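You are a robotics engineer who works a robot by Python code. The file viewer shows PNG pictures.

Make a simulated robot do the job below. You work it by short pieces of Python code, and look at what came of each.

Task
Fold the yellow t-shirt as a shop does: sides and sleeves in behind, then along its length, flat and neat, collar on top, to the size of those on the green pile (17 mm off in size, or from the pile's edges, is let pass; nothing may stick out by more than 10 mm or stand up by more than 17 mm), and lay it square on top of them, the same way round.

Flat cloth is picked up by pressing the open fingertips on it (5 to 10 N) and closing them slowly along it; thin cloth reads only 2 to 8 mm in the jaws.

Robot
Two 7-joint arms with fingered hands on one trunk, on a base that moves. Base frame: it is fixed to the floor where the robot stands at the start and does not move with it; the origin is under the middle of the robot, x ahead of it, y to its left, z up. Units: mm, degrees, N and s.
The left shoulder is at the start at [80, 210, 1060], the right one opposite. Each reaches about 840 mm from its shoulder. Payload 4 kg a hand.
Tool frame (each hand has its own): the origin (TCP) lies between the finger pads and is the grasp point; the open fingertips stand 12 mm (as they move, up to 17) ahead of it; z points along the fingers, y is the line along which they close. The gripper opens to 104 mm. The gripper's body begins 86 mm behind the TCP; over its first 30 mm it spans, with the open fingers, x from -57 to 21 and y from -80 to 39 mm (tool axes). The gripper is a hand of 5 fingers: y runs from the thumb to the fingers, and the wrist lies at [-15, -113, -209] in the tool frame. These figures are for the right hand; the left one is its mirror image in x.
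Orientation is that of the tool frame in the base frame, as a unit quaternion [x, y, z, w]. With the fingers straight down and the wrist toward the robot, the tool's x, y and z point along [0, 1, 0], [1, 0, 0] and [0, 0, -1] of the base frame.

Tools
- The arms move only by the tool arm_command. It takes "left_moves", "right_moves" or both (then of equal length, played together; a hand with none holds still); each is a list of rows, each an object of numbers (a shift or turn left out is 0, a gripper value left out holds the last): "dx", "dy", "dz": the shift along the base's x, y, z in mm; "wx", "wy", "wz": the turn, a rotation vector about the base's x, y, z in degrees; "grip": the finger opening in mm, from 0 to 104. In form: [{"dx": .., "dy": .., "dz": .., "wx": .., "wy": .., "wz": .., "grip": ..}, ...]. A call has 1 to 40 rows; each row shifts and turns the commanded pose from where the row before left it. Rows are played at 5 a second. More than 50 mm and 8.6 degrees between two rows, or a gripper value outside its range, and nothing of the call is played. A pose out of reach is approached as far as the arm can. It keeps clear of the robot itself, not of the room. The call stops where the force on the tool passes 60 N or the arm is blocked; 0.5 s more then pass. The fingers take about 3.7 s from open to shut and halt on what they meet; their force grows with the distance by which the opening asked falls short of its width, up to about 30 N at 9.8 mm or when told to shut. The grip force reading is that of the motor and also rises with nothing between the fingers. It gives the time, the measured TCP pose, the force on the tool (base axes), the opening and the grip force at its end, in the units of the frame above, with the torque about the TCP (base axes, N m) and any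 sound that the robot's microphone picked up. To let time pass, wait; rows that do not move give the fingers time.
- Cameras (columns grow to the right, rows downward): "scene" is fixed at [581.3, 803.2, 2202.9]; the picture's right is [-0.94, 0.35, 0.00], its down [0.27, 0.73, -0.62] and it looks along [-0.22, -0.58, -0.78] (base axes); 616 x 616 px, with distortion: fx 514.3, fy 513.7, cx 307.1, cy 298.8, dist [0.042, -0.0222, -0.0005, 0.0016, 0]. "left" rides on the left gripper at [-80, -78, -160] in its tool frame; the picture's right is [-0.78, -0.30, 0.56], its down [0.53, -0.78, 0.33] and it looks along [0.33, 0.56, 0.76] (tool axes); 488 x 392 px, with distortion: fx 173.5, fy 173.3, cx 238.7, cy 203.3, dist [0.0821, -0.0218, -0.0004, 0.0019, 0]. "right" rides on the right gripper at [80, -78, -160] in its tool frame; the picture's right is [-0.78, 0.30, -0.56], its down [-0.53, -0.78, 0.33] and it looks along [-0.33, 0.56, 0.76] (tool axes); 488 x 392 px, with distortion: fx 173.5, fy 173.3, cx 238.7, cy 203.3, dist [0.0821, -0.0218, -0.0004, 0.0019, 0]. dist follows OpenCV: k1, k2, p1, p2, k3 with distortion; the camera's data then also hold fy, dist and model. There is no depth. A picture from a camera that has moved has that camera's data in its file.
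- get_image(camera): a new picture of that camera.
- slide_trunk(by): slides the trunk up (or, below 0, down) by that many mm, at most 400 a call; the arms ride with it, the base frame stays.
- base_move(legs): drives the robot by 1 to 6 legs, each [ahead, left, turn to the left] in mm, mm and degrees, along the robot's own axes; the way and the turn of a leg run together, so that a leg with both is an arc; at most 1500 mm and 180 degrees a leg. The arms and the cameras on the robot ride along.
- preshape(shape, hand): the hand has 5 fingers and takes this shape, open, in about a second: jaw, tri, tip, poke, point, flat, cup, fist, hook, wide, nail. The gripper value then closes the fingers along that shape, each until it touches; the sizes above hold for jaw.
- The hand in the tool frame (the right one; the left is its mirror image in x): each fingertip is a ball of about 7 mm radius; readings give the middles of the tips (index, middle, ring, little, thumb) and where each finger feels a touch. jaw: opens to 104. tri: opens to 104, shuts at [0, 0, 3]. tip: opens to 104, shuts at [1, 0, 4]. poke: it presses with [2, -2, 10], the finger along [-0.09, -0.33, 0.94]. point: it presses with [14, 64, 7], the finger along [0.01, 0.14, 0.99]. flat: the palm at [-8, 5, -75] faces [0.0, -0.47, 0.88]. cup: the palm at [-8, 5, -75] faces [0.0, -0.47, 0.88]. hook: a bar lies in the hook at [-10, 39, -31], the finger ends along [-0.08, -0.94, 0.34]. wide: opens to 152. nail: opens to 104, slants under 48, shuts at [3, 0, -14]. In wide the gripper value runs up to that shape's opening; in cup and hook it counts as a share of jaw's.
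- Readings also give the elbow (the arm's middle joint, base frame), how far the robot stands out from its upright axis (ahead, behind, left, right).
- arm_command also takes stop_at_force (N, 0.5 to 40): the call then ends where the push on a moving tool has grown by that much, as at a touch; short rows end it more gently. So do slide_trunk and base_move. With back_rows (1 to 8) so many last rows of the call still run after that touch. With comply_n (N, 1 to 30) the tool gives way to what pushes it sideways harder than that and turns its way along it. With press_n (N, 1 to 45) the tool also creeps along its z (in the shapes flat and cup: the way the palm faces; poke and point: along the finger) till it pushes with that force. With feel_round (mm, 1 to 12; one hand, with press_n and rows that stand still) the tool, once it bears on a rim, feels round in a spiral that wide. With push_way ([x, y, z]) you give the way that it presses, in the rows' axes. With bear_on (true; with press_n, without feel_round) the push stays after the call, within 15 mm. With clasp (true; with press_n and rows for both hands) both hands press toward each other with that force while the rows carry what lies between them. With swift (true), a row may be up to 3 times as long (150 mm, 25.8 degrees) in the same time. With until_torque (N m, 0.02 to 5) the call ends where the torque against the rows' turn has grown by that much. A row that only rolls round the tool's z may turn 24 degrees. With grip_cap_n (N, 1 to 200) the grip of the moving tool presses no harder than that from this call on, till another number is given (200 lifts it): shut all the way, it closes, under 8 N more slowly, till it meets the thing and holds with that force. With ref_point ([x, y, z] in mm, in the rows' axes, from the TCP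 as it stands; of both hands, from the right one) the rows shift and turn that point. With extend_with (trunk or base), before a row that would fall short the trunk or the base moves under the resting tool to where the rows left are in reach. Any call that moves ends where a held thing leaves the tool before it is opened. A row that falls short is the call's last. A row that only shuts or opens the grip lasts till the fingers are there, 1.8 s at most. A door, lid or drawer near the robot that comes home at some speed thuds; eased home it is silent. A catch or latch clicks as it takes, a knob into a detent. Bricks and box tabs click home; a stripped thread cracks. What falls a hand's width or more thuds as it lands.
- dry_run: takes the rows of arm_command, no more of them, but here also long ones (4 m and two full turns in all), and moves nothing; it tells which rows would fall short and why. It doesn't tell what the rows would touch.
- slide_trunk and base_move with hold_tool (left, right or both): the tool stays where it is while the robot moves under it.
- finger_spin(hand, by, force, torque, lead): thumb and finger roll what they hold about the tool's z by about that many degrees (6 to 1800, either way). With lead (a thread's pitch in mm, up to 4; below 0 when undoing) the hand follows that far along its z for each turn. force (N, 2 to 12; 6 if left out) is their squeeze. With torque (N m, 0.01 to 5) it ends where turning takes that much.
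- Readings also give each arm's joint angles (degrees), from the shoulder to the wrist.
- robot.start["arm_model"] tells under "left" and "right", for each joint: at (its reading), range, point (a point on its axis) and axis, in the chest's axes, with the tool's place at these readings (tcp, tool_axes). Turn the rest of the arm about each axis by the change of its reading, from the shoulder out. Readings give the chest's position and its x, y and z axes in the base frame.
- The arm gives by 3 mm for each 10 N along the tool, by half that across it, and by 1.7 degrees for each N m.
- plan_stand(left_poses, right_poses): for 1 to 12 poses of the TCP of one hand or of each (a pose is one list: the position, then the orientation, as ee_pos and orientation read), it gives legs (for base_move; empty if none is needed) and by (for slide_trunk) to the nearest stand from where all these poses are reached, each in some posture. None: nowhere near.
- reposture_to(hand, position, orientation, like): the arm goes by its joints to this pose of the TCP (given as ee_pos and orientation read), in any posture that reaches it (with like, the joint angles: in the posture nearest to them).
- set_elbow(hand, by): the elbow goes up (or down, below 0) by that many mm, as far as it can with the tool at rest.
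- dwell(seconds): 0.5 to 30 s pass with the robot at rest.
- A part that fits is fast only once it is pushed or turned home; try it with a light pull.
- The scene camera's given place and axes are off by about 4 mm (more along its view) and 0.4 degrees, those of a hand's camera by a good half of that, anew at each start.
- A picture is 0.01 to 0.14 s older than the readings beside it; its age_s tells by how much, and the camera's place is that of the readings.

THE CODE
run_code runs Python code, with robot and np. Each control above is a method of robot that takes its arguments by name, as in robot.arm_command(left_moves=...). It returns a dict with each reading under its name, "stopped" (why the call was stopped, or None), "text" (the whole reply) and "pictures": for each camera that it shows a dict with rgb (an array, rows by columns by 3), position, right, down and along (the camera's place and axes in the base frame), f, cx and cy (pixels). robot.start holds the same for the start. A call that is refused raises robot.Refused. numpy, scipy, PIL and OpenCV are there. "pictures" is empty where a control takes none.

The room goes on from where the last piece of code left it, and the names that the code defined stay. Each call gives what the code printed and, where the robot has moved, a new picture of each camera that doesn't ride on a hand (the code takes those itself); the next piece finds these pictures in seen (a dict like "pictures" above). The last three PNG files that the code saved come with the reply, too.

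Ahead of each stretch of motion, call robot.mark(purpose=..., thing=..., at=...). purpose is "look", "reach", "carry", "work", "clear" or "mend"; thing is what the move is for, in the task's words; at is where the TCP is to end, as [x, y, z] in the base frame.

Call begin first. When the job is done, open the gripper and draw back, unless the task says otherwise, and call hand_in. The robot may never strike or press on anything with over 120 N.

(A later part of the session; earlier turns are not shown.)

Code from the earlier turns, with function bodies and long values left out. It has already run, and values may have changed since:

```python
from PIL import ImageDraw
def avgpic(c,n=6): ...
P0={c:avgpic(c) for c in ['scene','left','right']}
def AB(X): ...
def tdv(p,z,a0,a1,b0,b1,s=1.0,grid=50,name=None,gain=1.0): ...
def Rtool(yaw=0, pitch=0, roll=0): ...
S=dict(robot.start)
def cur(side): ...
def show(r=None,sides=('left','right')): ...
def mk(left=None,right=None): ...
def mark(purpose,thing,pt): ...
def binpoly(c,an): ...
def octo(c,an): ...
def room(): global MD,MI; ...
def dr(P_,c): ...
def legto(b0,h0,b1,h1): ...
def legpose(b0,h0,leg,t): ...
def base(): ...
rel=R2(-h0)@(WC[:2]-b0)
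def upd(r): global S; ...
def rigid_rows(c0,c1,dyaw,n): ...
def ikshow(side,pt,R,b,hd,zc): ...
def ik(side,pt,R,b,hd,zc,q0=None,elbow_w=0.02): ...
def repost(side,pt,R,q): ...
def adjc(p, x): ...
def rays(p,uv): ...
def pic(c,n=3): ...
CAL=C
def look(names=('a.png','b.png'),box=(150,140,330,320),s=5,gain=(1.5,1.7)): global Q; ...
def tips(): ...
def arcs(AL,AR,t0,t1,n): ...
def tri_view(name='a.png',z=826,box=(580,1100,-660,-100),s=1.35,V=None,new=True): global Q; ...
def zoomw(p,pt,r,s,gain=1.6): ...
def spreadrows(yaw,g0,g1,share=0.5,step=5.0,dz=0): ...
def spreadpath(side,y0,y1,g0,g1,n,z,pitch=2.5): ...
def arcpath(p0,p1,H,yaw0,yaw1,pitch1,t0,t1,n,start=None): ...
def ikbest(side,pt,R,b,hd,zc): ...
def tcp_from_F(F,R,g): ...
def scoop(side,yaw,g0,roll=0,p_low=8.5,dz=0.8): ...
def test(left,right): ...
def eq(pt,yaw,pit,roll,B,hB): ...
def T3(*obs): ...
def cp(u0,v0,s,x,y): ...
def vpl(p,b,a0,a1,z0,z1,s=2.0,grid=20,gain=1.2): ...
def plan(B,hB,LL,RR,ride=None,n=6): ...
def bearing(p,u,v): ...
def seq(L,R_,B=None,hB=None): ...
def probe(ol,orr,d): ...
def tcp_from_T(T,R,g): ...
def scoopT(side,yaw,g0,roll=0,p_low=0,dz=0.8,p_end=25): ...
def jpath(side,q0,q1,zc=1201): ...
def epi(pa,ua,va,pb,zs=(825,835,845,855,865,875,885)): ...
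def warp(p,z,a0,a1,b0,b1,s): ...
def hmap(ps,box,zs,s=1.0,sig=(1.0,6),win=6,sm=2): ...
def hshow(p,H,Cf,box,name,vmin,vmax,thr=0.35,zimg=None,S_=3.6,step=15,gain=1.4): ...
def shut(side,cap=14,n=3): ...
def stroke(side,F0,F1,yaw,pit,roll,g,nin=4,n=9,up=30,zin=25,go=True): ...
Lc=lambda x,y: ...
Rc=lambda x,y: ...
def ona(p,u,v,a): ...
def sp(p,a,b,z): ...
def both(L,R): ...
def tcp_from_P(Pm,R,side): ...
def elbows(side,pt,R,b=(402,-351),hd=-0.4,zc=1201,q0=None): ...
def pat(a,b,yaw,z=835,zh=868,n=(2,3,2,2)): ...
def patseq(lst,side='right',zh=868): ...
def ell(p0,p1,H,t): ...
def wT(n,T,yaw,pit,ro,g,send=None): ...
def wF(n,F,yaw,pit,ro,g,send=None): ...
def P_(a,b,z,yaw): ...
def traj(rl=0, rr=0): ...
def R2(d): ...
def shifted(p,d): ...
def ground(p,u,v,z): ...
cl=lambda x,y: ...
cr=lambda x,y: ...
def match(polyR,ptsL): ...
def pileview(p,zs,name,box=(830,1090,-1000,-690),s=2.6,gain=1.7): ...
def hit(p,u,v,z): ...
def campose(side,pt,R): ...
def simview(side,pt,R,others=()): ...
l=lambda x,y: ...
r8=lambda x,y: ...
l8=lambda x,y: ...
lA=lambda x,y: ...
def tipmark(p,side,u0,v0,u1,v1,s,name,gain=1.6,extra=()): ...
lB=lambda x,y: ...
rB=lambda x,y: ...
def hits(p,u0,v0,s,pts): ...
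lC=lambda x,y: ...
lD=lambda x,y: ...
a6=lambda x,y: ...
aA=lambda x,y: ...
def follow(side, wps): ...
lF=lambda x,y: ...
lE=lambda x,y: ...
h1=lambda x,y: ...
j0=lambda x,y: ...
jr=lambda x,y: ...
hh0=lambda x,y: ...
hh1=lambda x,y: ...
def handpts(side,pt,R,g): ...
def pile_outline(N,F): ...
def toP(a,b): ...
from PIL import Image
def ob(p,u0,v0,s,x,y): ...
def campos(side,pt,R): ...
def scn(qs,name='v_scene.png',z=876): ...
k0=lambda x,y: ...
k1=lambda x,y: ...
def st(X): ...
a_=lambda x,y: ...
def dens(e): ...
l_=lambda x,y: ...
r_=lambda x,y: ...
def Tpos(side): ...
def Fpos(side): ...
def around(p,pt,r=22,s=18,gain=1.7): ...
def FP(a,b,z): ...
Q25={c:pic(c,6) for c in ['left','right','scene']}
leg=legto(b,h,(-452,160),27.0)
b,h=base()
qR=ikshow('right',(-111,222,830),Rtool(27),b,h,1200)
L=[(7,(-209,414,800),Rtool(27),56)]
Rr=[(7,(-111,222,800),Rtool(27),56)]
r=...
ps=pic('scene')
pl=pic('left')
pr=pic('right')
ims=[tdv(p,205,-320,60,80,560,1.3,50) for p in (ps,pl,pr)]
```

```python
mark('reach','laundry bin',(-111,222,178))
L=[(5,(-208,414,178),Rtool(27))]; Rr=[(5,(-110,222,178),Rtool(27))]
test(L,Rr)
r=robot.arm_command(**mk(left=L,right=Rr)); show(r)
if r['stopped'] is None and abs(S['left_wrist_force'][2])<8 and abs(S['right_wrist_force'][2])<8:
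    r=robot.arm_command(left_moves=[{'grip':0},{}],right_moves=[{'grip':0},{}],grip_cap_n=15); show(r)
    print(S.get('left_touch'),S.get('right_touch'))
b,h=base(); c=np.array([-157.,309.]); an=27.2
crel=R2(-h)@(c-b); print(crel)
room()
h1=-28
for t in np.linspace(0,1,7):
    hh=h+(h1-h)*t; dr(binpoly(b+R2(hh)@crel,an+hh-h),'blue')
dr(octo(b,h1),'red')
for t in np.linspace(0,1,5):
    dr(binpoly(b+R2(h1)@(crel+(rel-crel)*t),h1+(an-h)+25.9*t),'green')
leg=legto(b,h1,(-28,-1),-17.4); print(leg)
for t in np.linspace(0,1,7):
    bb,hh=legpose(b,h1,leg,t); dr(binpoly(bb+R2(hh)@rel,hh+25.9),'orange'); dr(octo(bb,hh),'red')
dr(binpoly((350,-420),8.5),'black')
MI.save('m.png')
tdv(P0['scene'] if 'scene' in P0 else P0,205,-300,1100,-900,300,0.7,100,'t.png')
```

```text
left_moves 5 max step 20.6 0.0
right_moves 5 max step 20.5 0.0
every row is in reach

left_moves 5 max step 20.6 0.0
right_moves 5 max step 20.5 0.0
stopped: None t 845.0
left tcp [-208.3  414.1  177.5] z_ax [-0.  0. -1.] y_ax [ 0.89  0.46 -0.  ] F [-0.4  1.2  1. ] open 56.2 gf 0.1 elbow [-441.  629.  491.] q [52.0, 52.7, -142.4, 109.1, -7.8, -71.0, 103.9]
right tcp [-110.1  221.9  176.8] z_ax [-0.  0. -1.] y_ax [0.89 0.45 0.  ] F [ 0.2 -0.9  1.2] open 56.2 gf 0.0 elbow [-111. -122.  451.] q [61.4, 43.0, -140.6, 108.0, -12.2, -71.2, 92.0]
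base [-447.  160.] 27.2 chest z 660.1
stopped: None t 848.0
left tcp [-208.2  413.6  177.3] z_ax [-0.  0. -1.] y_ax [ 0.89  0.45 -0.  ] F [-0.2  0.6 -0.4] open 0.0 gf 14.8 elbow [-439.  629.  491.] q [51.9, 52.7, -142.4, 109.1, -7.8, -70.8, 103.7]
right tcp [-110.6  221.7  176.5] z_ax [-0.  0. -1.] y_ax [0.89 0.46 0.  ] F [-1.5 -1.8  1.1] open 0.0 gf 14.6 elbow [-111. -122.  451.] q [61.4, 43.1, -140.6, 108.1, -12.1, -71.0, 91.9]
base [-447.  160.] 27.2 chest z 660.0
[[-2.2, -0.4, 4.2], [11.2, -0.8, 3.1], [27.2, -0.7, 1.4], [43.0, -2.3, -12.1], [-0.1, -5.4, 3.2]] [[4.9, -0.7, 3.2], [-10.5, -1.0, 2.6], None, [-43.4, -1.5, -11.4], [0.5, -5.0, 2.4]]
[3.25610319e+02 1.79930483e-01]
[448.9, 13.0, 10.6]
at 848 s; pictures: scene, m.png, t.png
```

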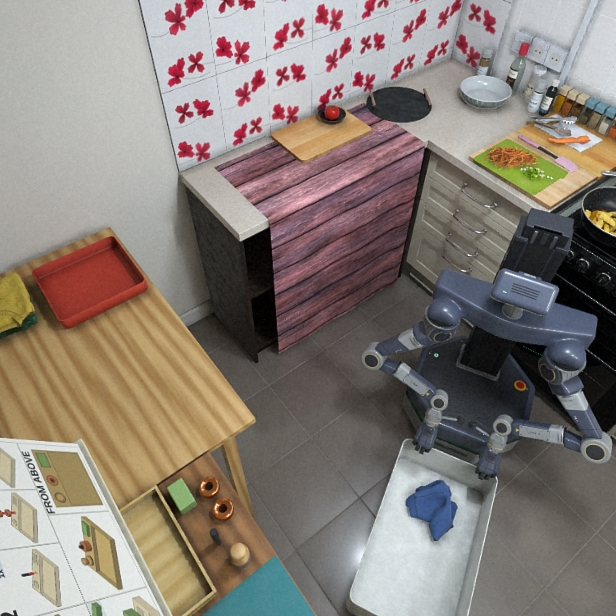

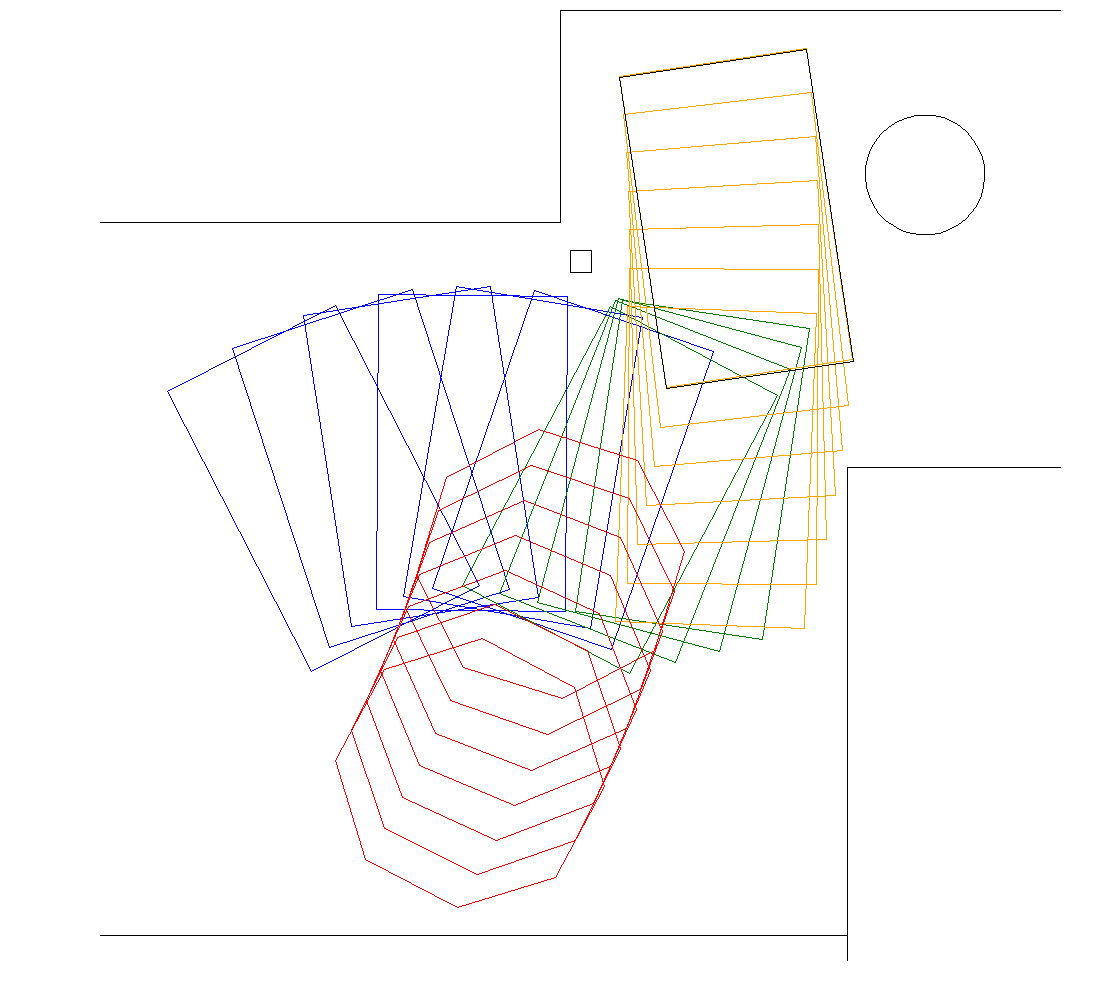

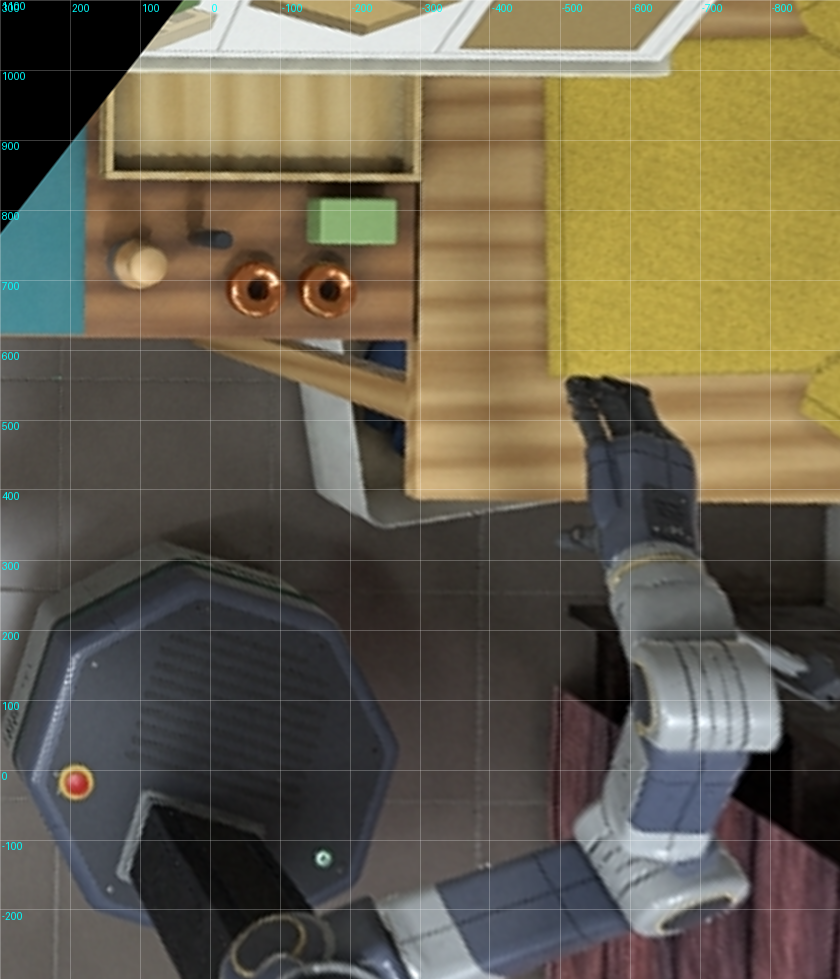

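```python
b,h=base()
pR=cur('right')[0]; prel=R2(-h)@(pR[:2]-b)
mark('carry','laundry bin',(366,-520,178))
r=robot.base_move(legs=[[0,0,round(-28-h,1)]]); show(r)
print(r['text'][:300])
ps=pic('scene'); tdv(ps,205,-700,1100,-900,800,0.6,100,'t.png')
b,h=base()
c0=b+R2(h)@crel; c1=b+R2(h)@rel
k=rigid_rows(c0,c1,25.7,12)
print(robot.dry_run(**k)['text'][:500])
```

```text
stopped: None t 850.9
left tcp [-103.   114.8  177.4] z_ax [-0.   -0.01 -1.  ] y_ax [ 0.89 -0.46  0.  ] F [-2.   1.2 -2.4] open 0.0 gf 14.7 elbow [-65. 430. 492.] q [52.3, 52.9, -142.8, 109.3, -8.1, -70.5, 104.1]
right tcp [-198.9  -78.5  176.4] z_ax [ 0.  0. -1.] y_ax [ 0.89 -0.45  0.  ] F [ 1.2 -1.8  0.2] open 0.0 gf 14.9 elbow [-478. -281.  452.] q [61.3, 43.2, -140.5, 108.0, -12.0, -70.7, 91.7]
base [-448.  155.] -26.7 chest z 660.0
time: 850.9
left_ee_pos: [-132.9, 78.3, 177.4]
left_orientation: [0.763, 0.646, -0.002, 0.002]
left_wrist_force: [-2.3, 0.5, -2.4]
left_moment: [0.13, -0.29, -0.33]
left_opening: 0.0
left_finger_force: 14.7
left_shape: jaw
left_fingertips: [[-5.0, 2.9, 4.3], [10.7, 4.9, 2.9], [26.4, 3.5, 0.1], [42.8
every row is in reach
left fingertips at the last pose, as now bent (base frame): [[-66.0, -237.0, 173.0], [-68.0, -221.0, 174.0], [-75.0, -206.0, 177.0], [-80.0, -191.0, 189.0], [-80.0, -235.0, 174.0]]
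right fingertips at the last pose, as now bent (base frame): [[-5.0, -431.0, 172.0], [1.0, -448.0, 172.0], [6.0, -464.0, 177.0], [9.0, -480.0, 188.0], [-17.0, -441.0, 173.0]]
at 851 s; pictures: scene, t.png
```

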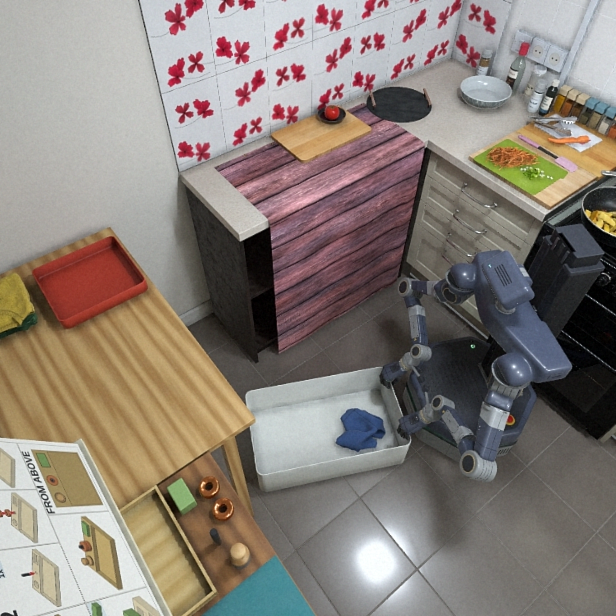

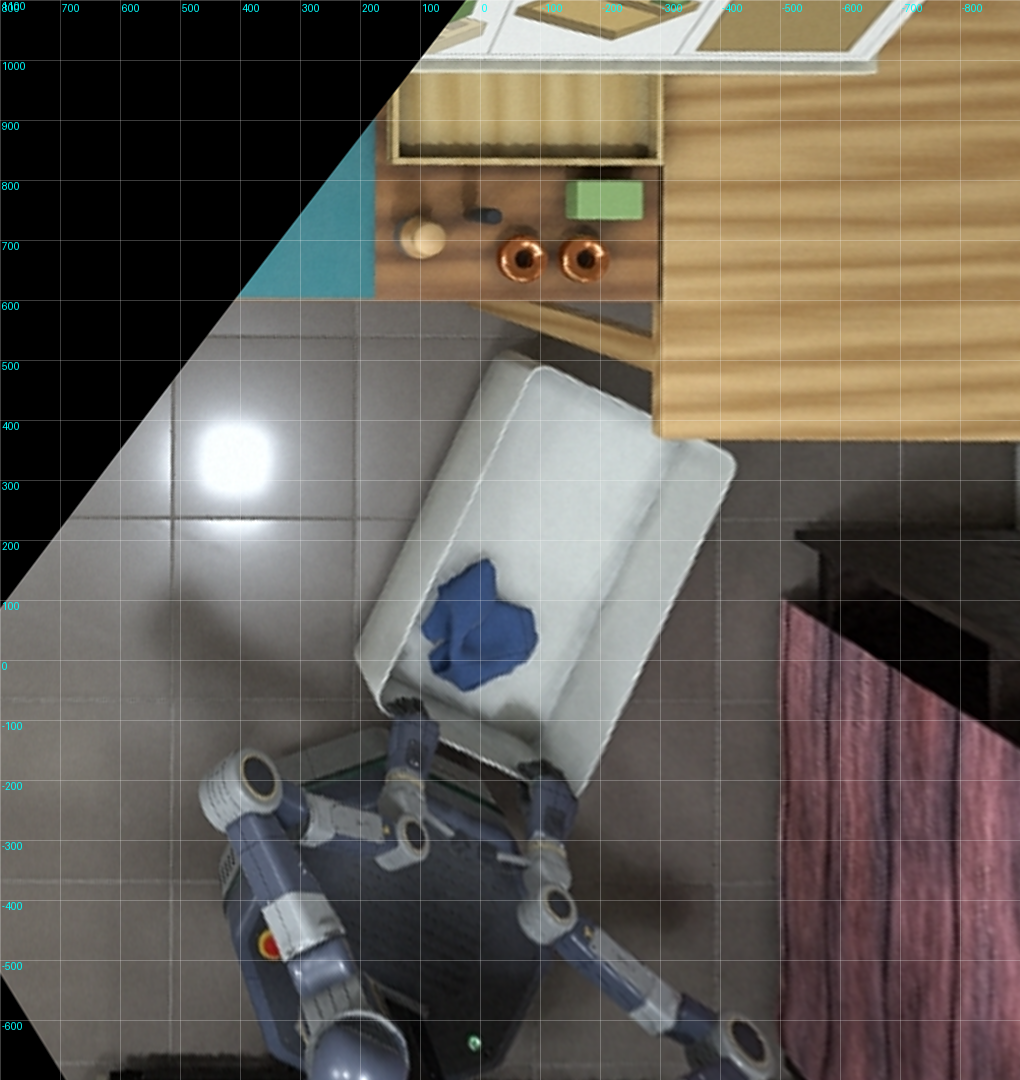

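```python
b,h=base()
rel2=np.array([486.,-294.])
c0=b+R2(h)@crel; c1=b+R2(h)@rel2
k=rigid_rows(c0,c1,24.5,12)
t=robot.dry_run(**k)['text']; print(t[:60])
if t.startswith('every row'):
    mark('carry','laundry bin',(366,-520,178))
    r=robot.arm_command(**k); show(r)
ps=pic('scene'); pl=pic('left'); pr=pic('right')
I=tdv(ps,205,-300,700,-800,200,1.0,100)
d=ImageDraw.Draw(I); pts=binpoly(c1,h+24.5); d.line([((200-y),(700-x)) for x,y in pts],fill='red'); I.save('t.png')
Image.fromarray(np.hstack([pl['rgb'],pr['rgb']])).resize((1952,784),Image.LANCZOS).save('h.png')
print(c1,h+24.5)
```

```text
every row is in reach
left fingertips at the last pose, as n
stopped: None t 854.1
left tcp [-141.  -207.6  177.4] z_ax [-0.   -0.01 -1.  ] y_ax [ 1.   -0.05 -0.  ] F [-1.5 -0.9 -1.5] open 0.0 gf 14.9 elbow [-186.   95.  476.] q [-43.5, 53.7, -65.8, 31.4, 13.6, -78.7, 108.2]
right tcp [-147.2 -422.7  176.5] z_ax [-0.  0. -1.] y_ax [ 1.   -0.03 -0.  ] F [1.5 0.3 1.4] open 0.0 gf 14.6 elbow [-430. -359.  625.] q [52.8, 80.3, -144.9, 57.8, 8.0, 17.4, 86.7]
base [-448.  155.] -26.7 chest z 659.9
[-145.66808656 -325.8727209 ] -2.200000000000003
at 854 s; pictures: scene, t.png, h.png
```

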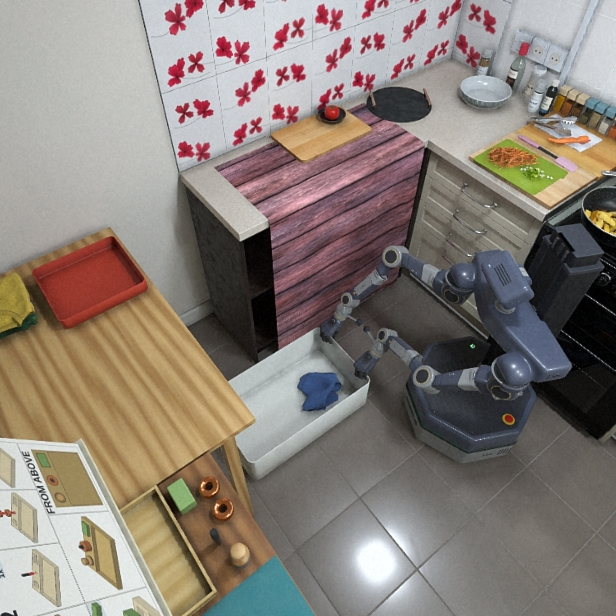

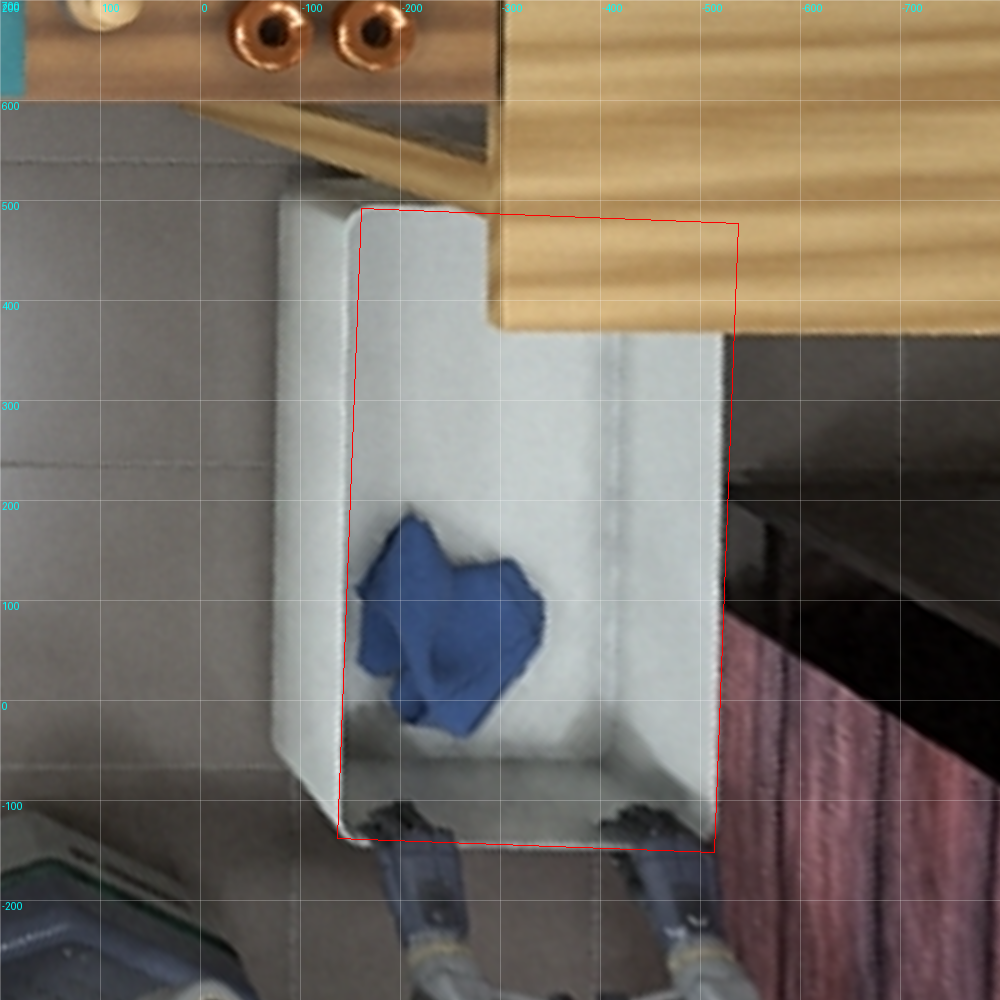

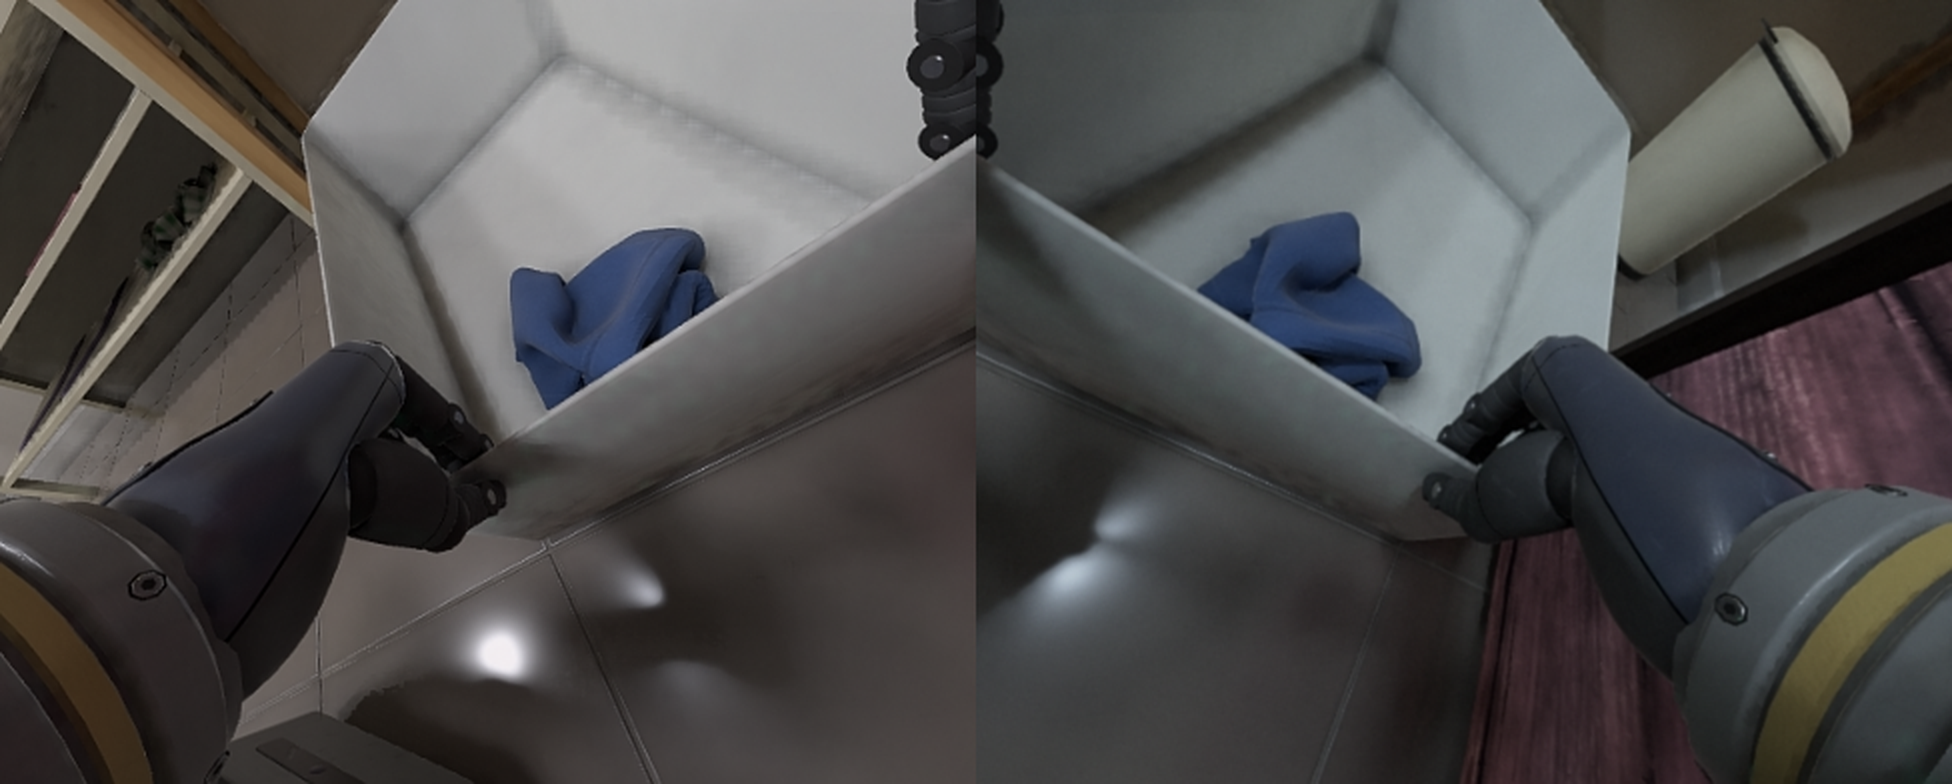

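```python
b,h=base()
cw=np.array([-147.,-327.]); an=-1.0
relw=R2(-h)@(cw-b); dan=an-h
elR=R2(-h)@(AB(S['right_elbow'])[:2]-b)
def clear(legs):
    bb0,hh0=b,h; out=[]
    for leg in legs:
        for t in np.linspace(0,1,21):
            bb,hh=legpose(bb0,hh0,leg,t); c=bb+R2(hh)@relw; A=hh+dan
            def dist(p):
                q=R2(-A)@(np.array(p)-c); return np.hypot(max(-q[0],q[0]-630,0),max(abs(q[1])-189,0))
            e=bb+R2(hh)@elR
            cc=c+R2(A)@[0,-189]
            dc=min(dist((180,-595)),(cc[1]+595) if cc[0]<180 else 999)
            out.append((min(dist((555,-82)),dist((600,-82))),dc,dist((750,-750))-120,e[1]+595))
        bb0,hh0=bb,hh
    print(legs,'leg,counter,bucket,elbow',np.min(out,0).round(),'end',c.round(),round(A,1),bb.round(),round(hh,1))
def bfor(c,A): hh=A-dan; return np.array(c)-R2(hh)@relw,hh
for c,A in (((350,-420),8.5),((340,-416),8.5),((335,-412),7.5)):
    b1,h1=bfor(c,A); clear([legto(b,h,b1,h1)])
bm,hm=bfor((185,-368),2.5); b1,h1=bfor((342,-418),8.0)
clear([legto(b,h,bm,hm),legto(bm,hm,b1,h1)])
```

```text
[[447.3, 19.2, 9.5]] leg,counter,bucket,elbow [71. 14. 77. 97.] end [ 350. -420.] 8.5 [-26.   6.] -17.2
[[436.5, 19.1, 9.5]] leg,counter,bucket,elbow [ 70.  14.  82. 101.] end [ 340. -416.] 8.5 [-36.  10.] -17.2
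[[434.5, 33.6, 8.5]] leg,counter,bucket,elbow [ 70.  16.  80. 110.] end [ 335. -412.] 7.5 [-34.  20.] -18.2
[[300.3, 73.2, 3.5], [136.3, -38.6, 5.5]] leg,counter,bucket,elbow [ 69.  40.  76. 101.] end [ 342. -418.] 8.0 [-30.  11.] -17.7
at 854 s; pictures: none, as the robot has not moved
```

```python
bm,hm=bfor((185,-364),2.5); b1,h1=bfor((345,-419),8.5)
legs=[legto(b,h,bm,hm),legto(bm,hm,b1,h1)]; clear(legs)
mark('carry','laundry bin',(362,-515,178))
r=robot.base_move(legs=legs); show(r); print([ (k,r[k]) for k in r if 'sound' in k or 'heard' in k])
raw=avgpic('scene',3); ps=adjc(raw,CAL['scene'])
p0=P0['scene'] if 'scene' in P0 else P0
A_=Image.fromarray(p0['rgb']).crop((180,300,400,540)).resize((880,960),Image.LANCZOS); B_=Image.fromarray(raw['rgb']).crop((180,300,400,540)).resize((880,960),Image.LANCZOS)
Image.fromarray(np.hstack([np.array(A_),np.array(B_)])).save('c.png')
p0c=adjc(p0,CAL['scene'])
Image.fromarray(np.hstack([np.array(tdv(p,205,200,650,-650,-100,1.6,50)) for p in (p0c,ps)])).save('t.png')
```

```text
[[298.6, 76.9, 3.5], [138.3, -47.2, 6.0]] leg,counter,bucket,elbow [68. 44. 78. 98.] end [ 345. -419.] 8.5 [-31.   7.] -17.2
stopped: None t 857.4
left tcp [ 327.  -297.2  177.3] z_ax [ 0. -0. -1.] y_ax [0.99 0.12 0.  ] F [ 0.9 -0.7  0.6] open 0.0 gf 14.8 elbow [231.  -6. 476.] q [-43.3, 53.7, -65.8, 31.5, 13.6, -78.6, 108.0]
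right tcp [ 354.2 -511.3  176.2] z_ax [-0.  0. -1.] y_ax [ 0.99  0.14 -0.  ] F [-0.7 -0.5  0.4] open 0.0 gf 15.1 elbow [  65. -496.  625.] q [52.9, 80.3, -144.9, 57.9, 8.0, 17.3, 86.6]
base [-38.  10.] -17.6 chest z 659.9
[]
at 857 s; pictures: scene, c.png, t.png
```

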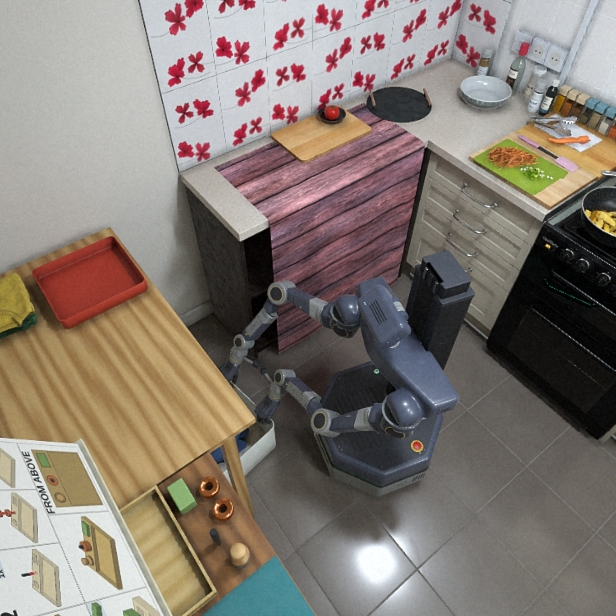

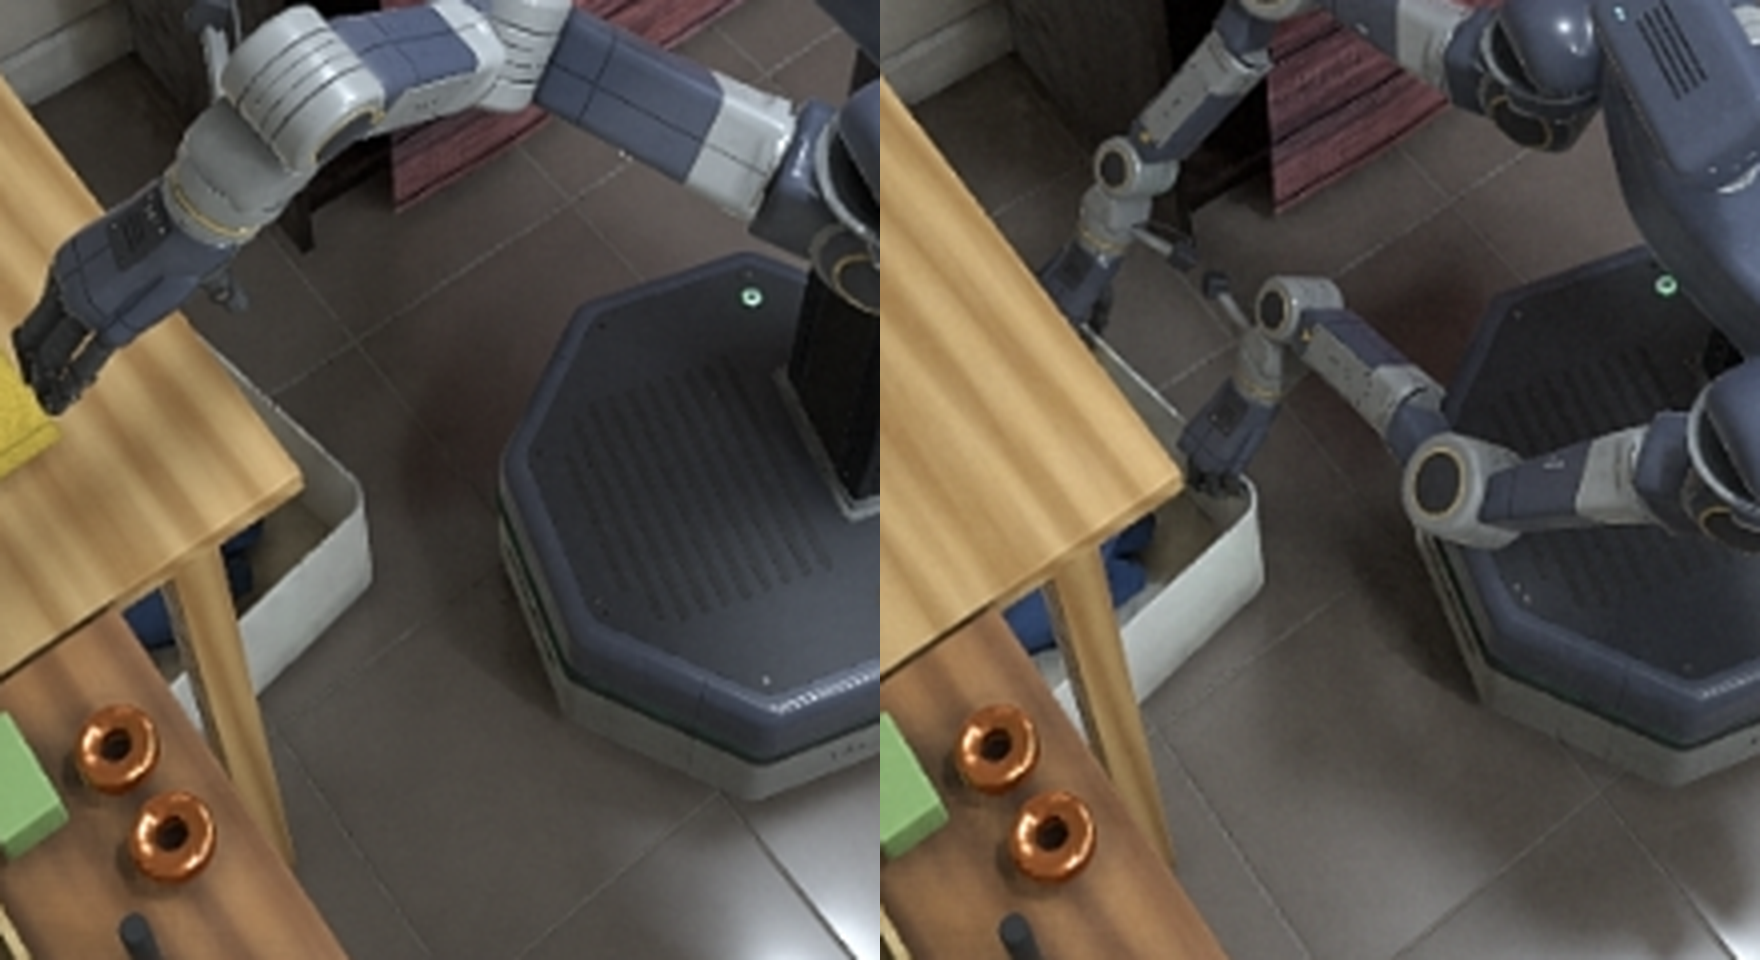

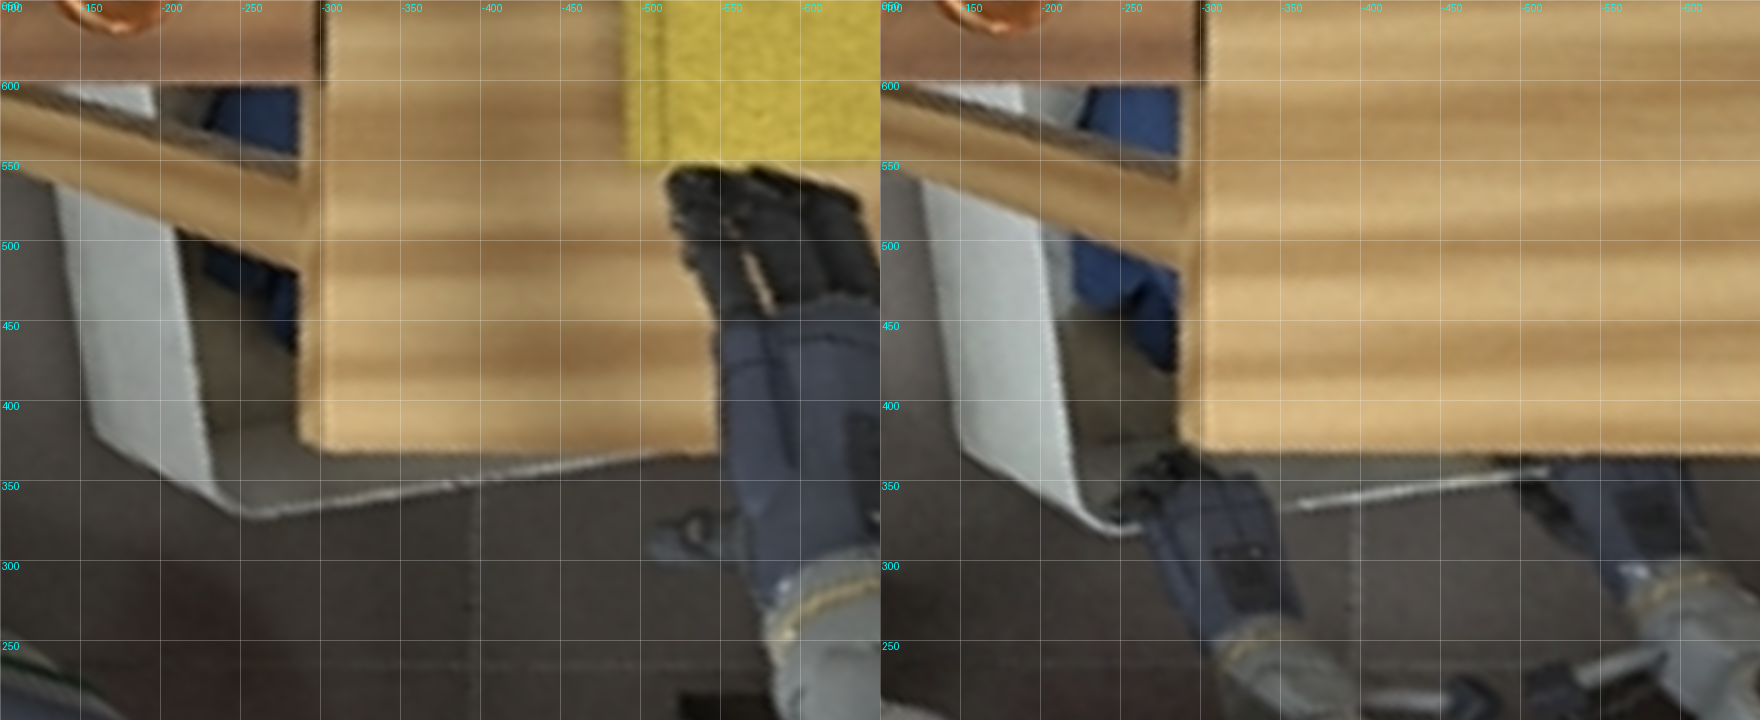

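```python
pL,RL=cur('left'); pR,RR=cur('right')
dlt=np.array([11,-10,0.])
L=[(3,pL+dlt,None)]; Rr=[(3,pR+dlt,None)]
k=mk(left=L,right=Rr); t=robot.dry_run(**k)['text']; print(t[:80])
if t.startswith('every row'):
    mark('carry','laundry bin',pR+dlt)
    r=robot.arm_command(**k); show(r)
pL,RL=cur('left'); pR,RR=cur('right')
endL=np.array([250,-150,330.]); endR=np.array([265,-385,330.])
L=[(4,pL+[0,0,75],None),(6,endL,Rtool(-5))]; Rr=[(4,pR+[0,0,75],None),(6,endR,Rtool(-5))]
test(L,Rr)
b,h=base()
qL=ikshow('left',endL,Rtool(-5),b,h,660); qR=ikshow('right',endR,Rtool(-5),b,h,660)
print(ik('right',endR,Rtool(-5),b,h,660,q0=np.array(S['right_joint angles']),elbow_w=0.0001))
```

```text
left_moves 3 max step 6.1 0.0
right_moves 3 max step 6.1 0.0
every row is in reach
left fingertips at the last pose, as now bent (base frame)
stopped: None t 858.4
left tcp [ 337.1 -307.6  177.1] z_ax [-0. -0. -1.] y_ax [ 0.99  0.11 -0.  ] F [-3.2  1.2 -1.1] open 0.0 gf 15.3 elbow [225. -19. 484.] q [-45.9, 55.8, -64.5, 25.1, 14.8, -75.3, 106.0]
right tcp [ 365.8 -521.3  176.4] z_ax [-0.  0. -1.] y_ax [ 0.99  0.15 -0.  ] F [3.2 0.1 0.4] open 0.0 gf 15.3 elbow [  72. -493.  619.] q [51.4, 79.1, -143.8, 53.1, 3.7, 20.5, 90.8]
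base [-38.  10.] -17.6 chest z 659.6
left_moves 10 max step 47.8 1.9
right_moves 10 max step 45.2 2.2
every row is in reach

l [ 250. -150.  330.] q [ -14.   85. -113.  104.   53.  -96.  137.] err 0.0 0.0 elbow [363.  45. 644.]
r [ 265. -385.  330.] q [ 86.  12. -64. 117.  29. -88. -24.] err 0.0 0.0 elbow [ -56. -259.  365.]
(array([  85.29501104,   83.69789938, -116.61931663,  116.985673  ,
         47.96741705,  -37.5945692 ,   38.54663227]), np.float64(0.0001145025799752477), np.float64(1.850586033558219e-05), array([-111.67281896, -499.91064658,  636.86974281]))
at 858 s; pictures: scene
```

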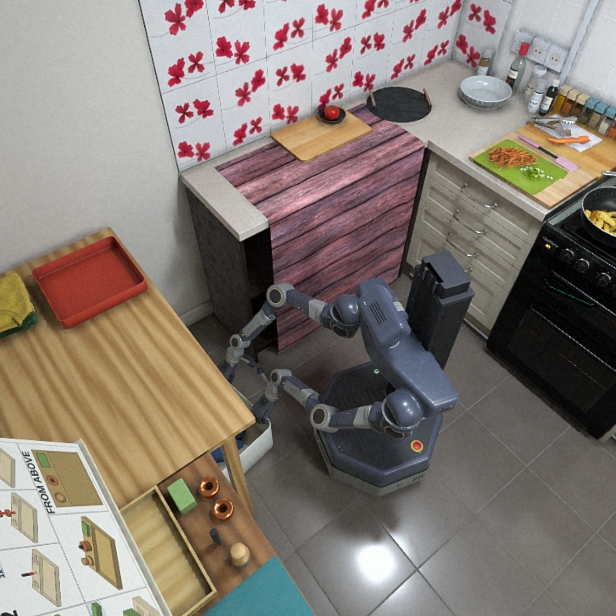

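```python
pL,RL=cur('left'); pR,RR=cur('right')
endL=np.array([290,-130,340.]); endR=np.array([285,-360,340.])
mark('clear','laundry bin',endR)
L=[(4,pL+[0,0,75],None),(7,endL,Rtool(-8),90)]; Rr=[(4,pR+[0,0,75],None),(7,endR,Rtool(-8),90)]
k=mk(left=L,right=Rr)
k={s:[{'grip':50}]+v for s,v in k.items()}
t=robot.dry_run(**k)['text']; print(t[:80])
if t.startswith('every row'):
    r=robot.arm_command(**k); show(r)
raw=avgpic('scene',4); ps=adjc(raw,CAL['scene'])
Image.fromarray(np.hstack([np.array(tdv(p,205,200,650,-650,-100,1.6,50)) for p in (p0c,ps)])).save('t.png')
q25=Q25['scene'] if 'scene' in Q25 else Q25
ims=[np.array(Image.fromarray(p['rgb']).crop((0,220,160,370)).resize((640,600),Image.LANCZOS)) for p in (p0,q25,raw)]
Image.fromarray(np.hstack(ims)).save('c.png')
pl=pic('left'); pr=pic('right')
Image.fromarray(np.hstack([pl['rgb'],pr['rgb']])).resize((1952,784),Image.LANCZOS).save('h.png')
```

```text
left_moves 11 max step 42.8 2.1
right_moves 11 max step 42.1 2.3
every row is in reach
left fingertips at the last pose, as now bent (base frame)
stopped: None t 865.9
left tcp [ 291.1 -129.9  339.9] z_ax [ 0.  0. -1.] y_ax [ 0.99 -0.13  0.  ] F [ 1.  -0.8 -0.1] open 89.3 gf 0.0 elbow [305. 153. 445.] q [1.4, 44.6, -82.5, 108.0, 7.6, -113.7, 91.4]
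right tcp [ 284.3 -360.5  340.5] z_ax [ 0.  0. -1.] y_ax [ 0.99 -0.14  0.  ] F [ 0.1 -1.   0. ] open 91.4 gf 0.0 elbow [ -50. -266.  365.] q [79.1, 12.6, -64.7, 119.6, -156.5, 88.2, 167.0]
base [-38.  10.] -17.6 chest z 659.8
at 866 s; pictures: scene, t.png, c.png, h.png
```

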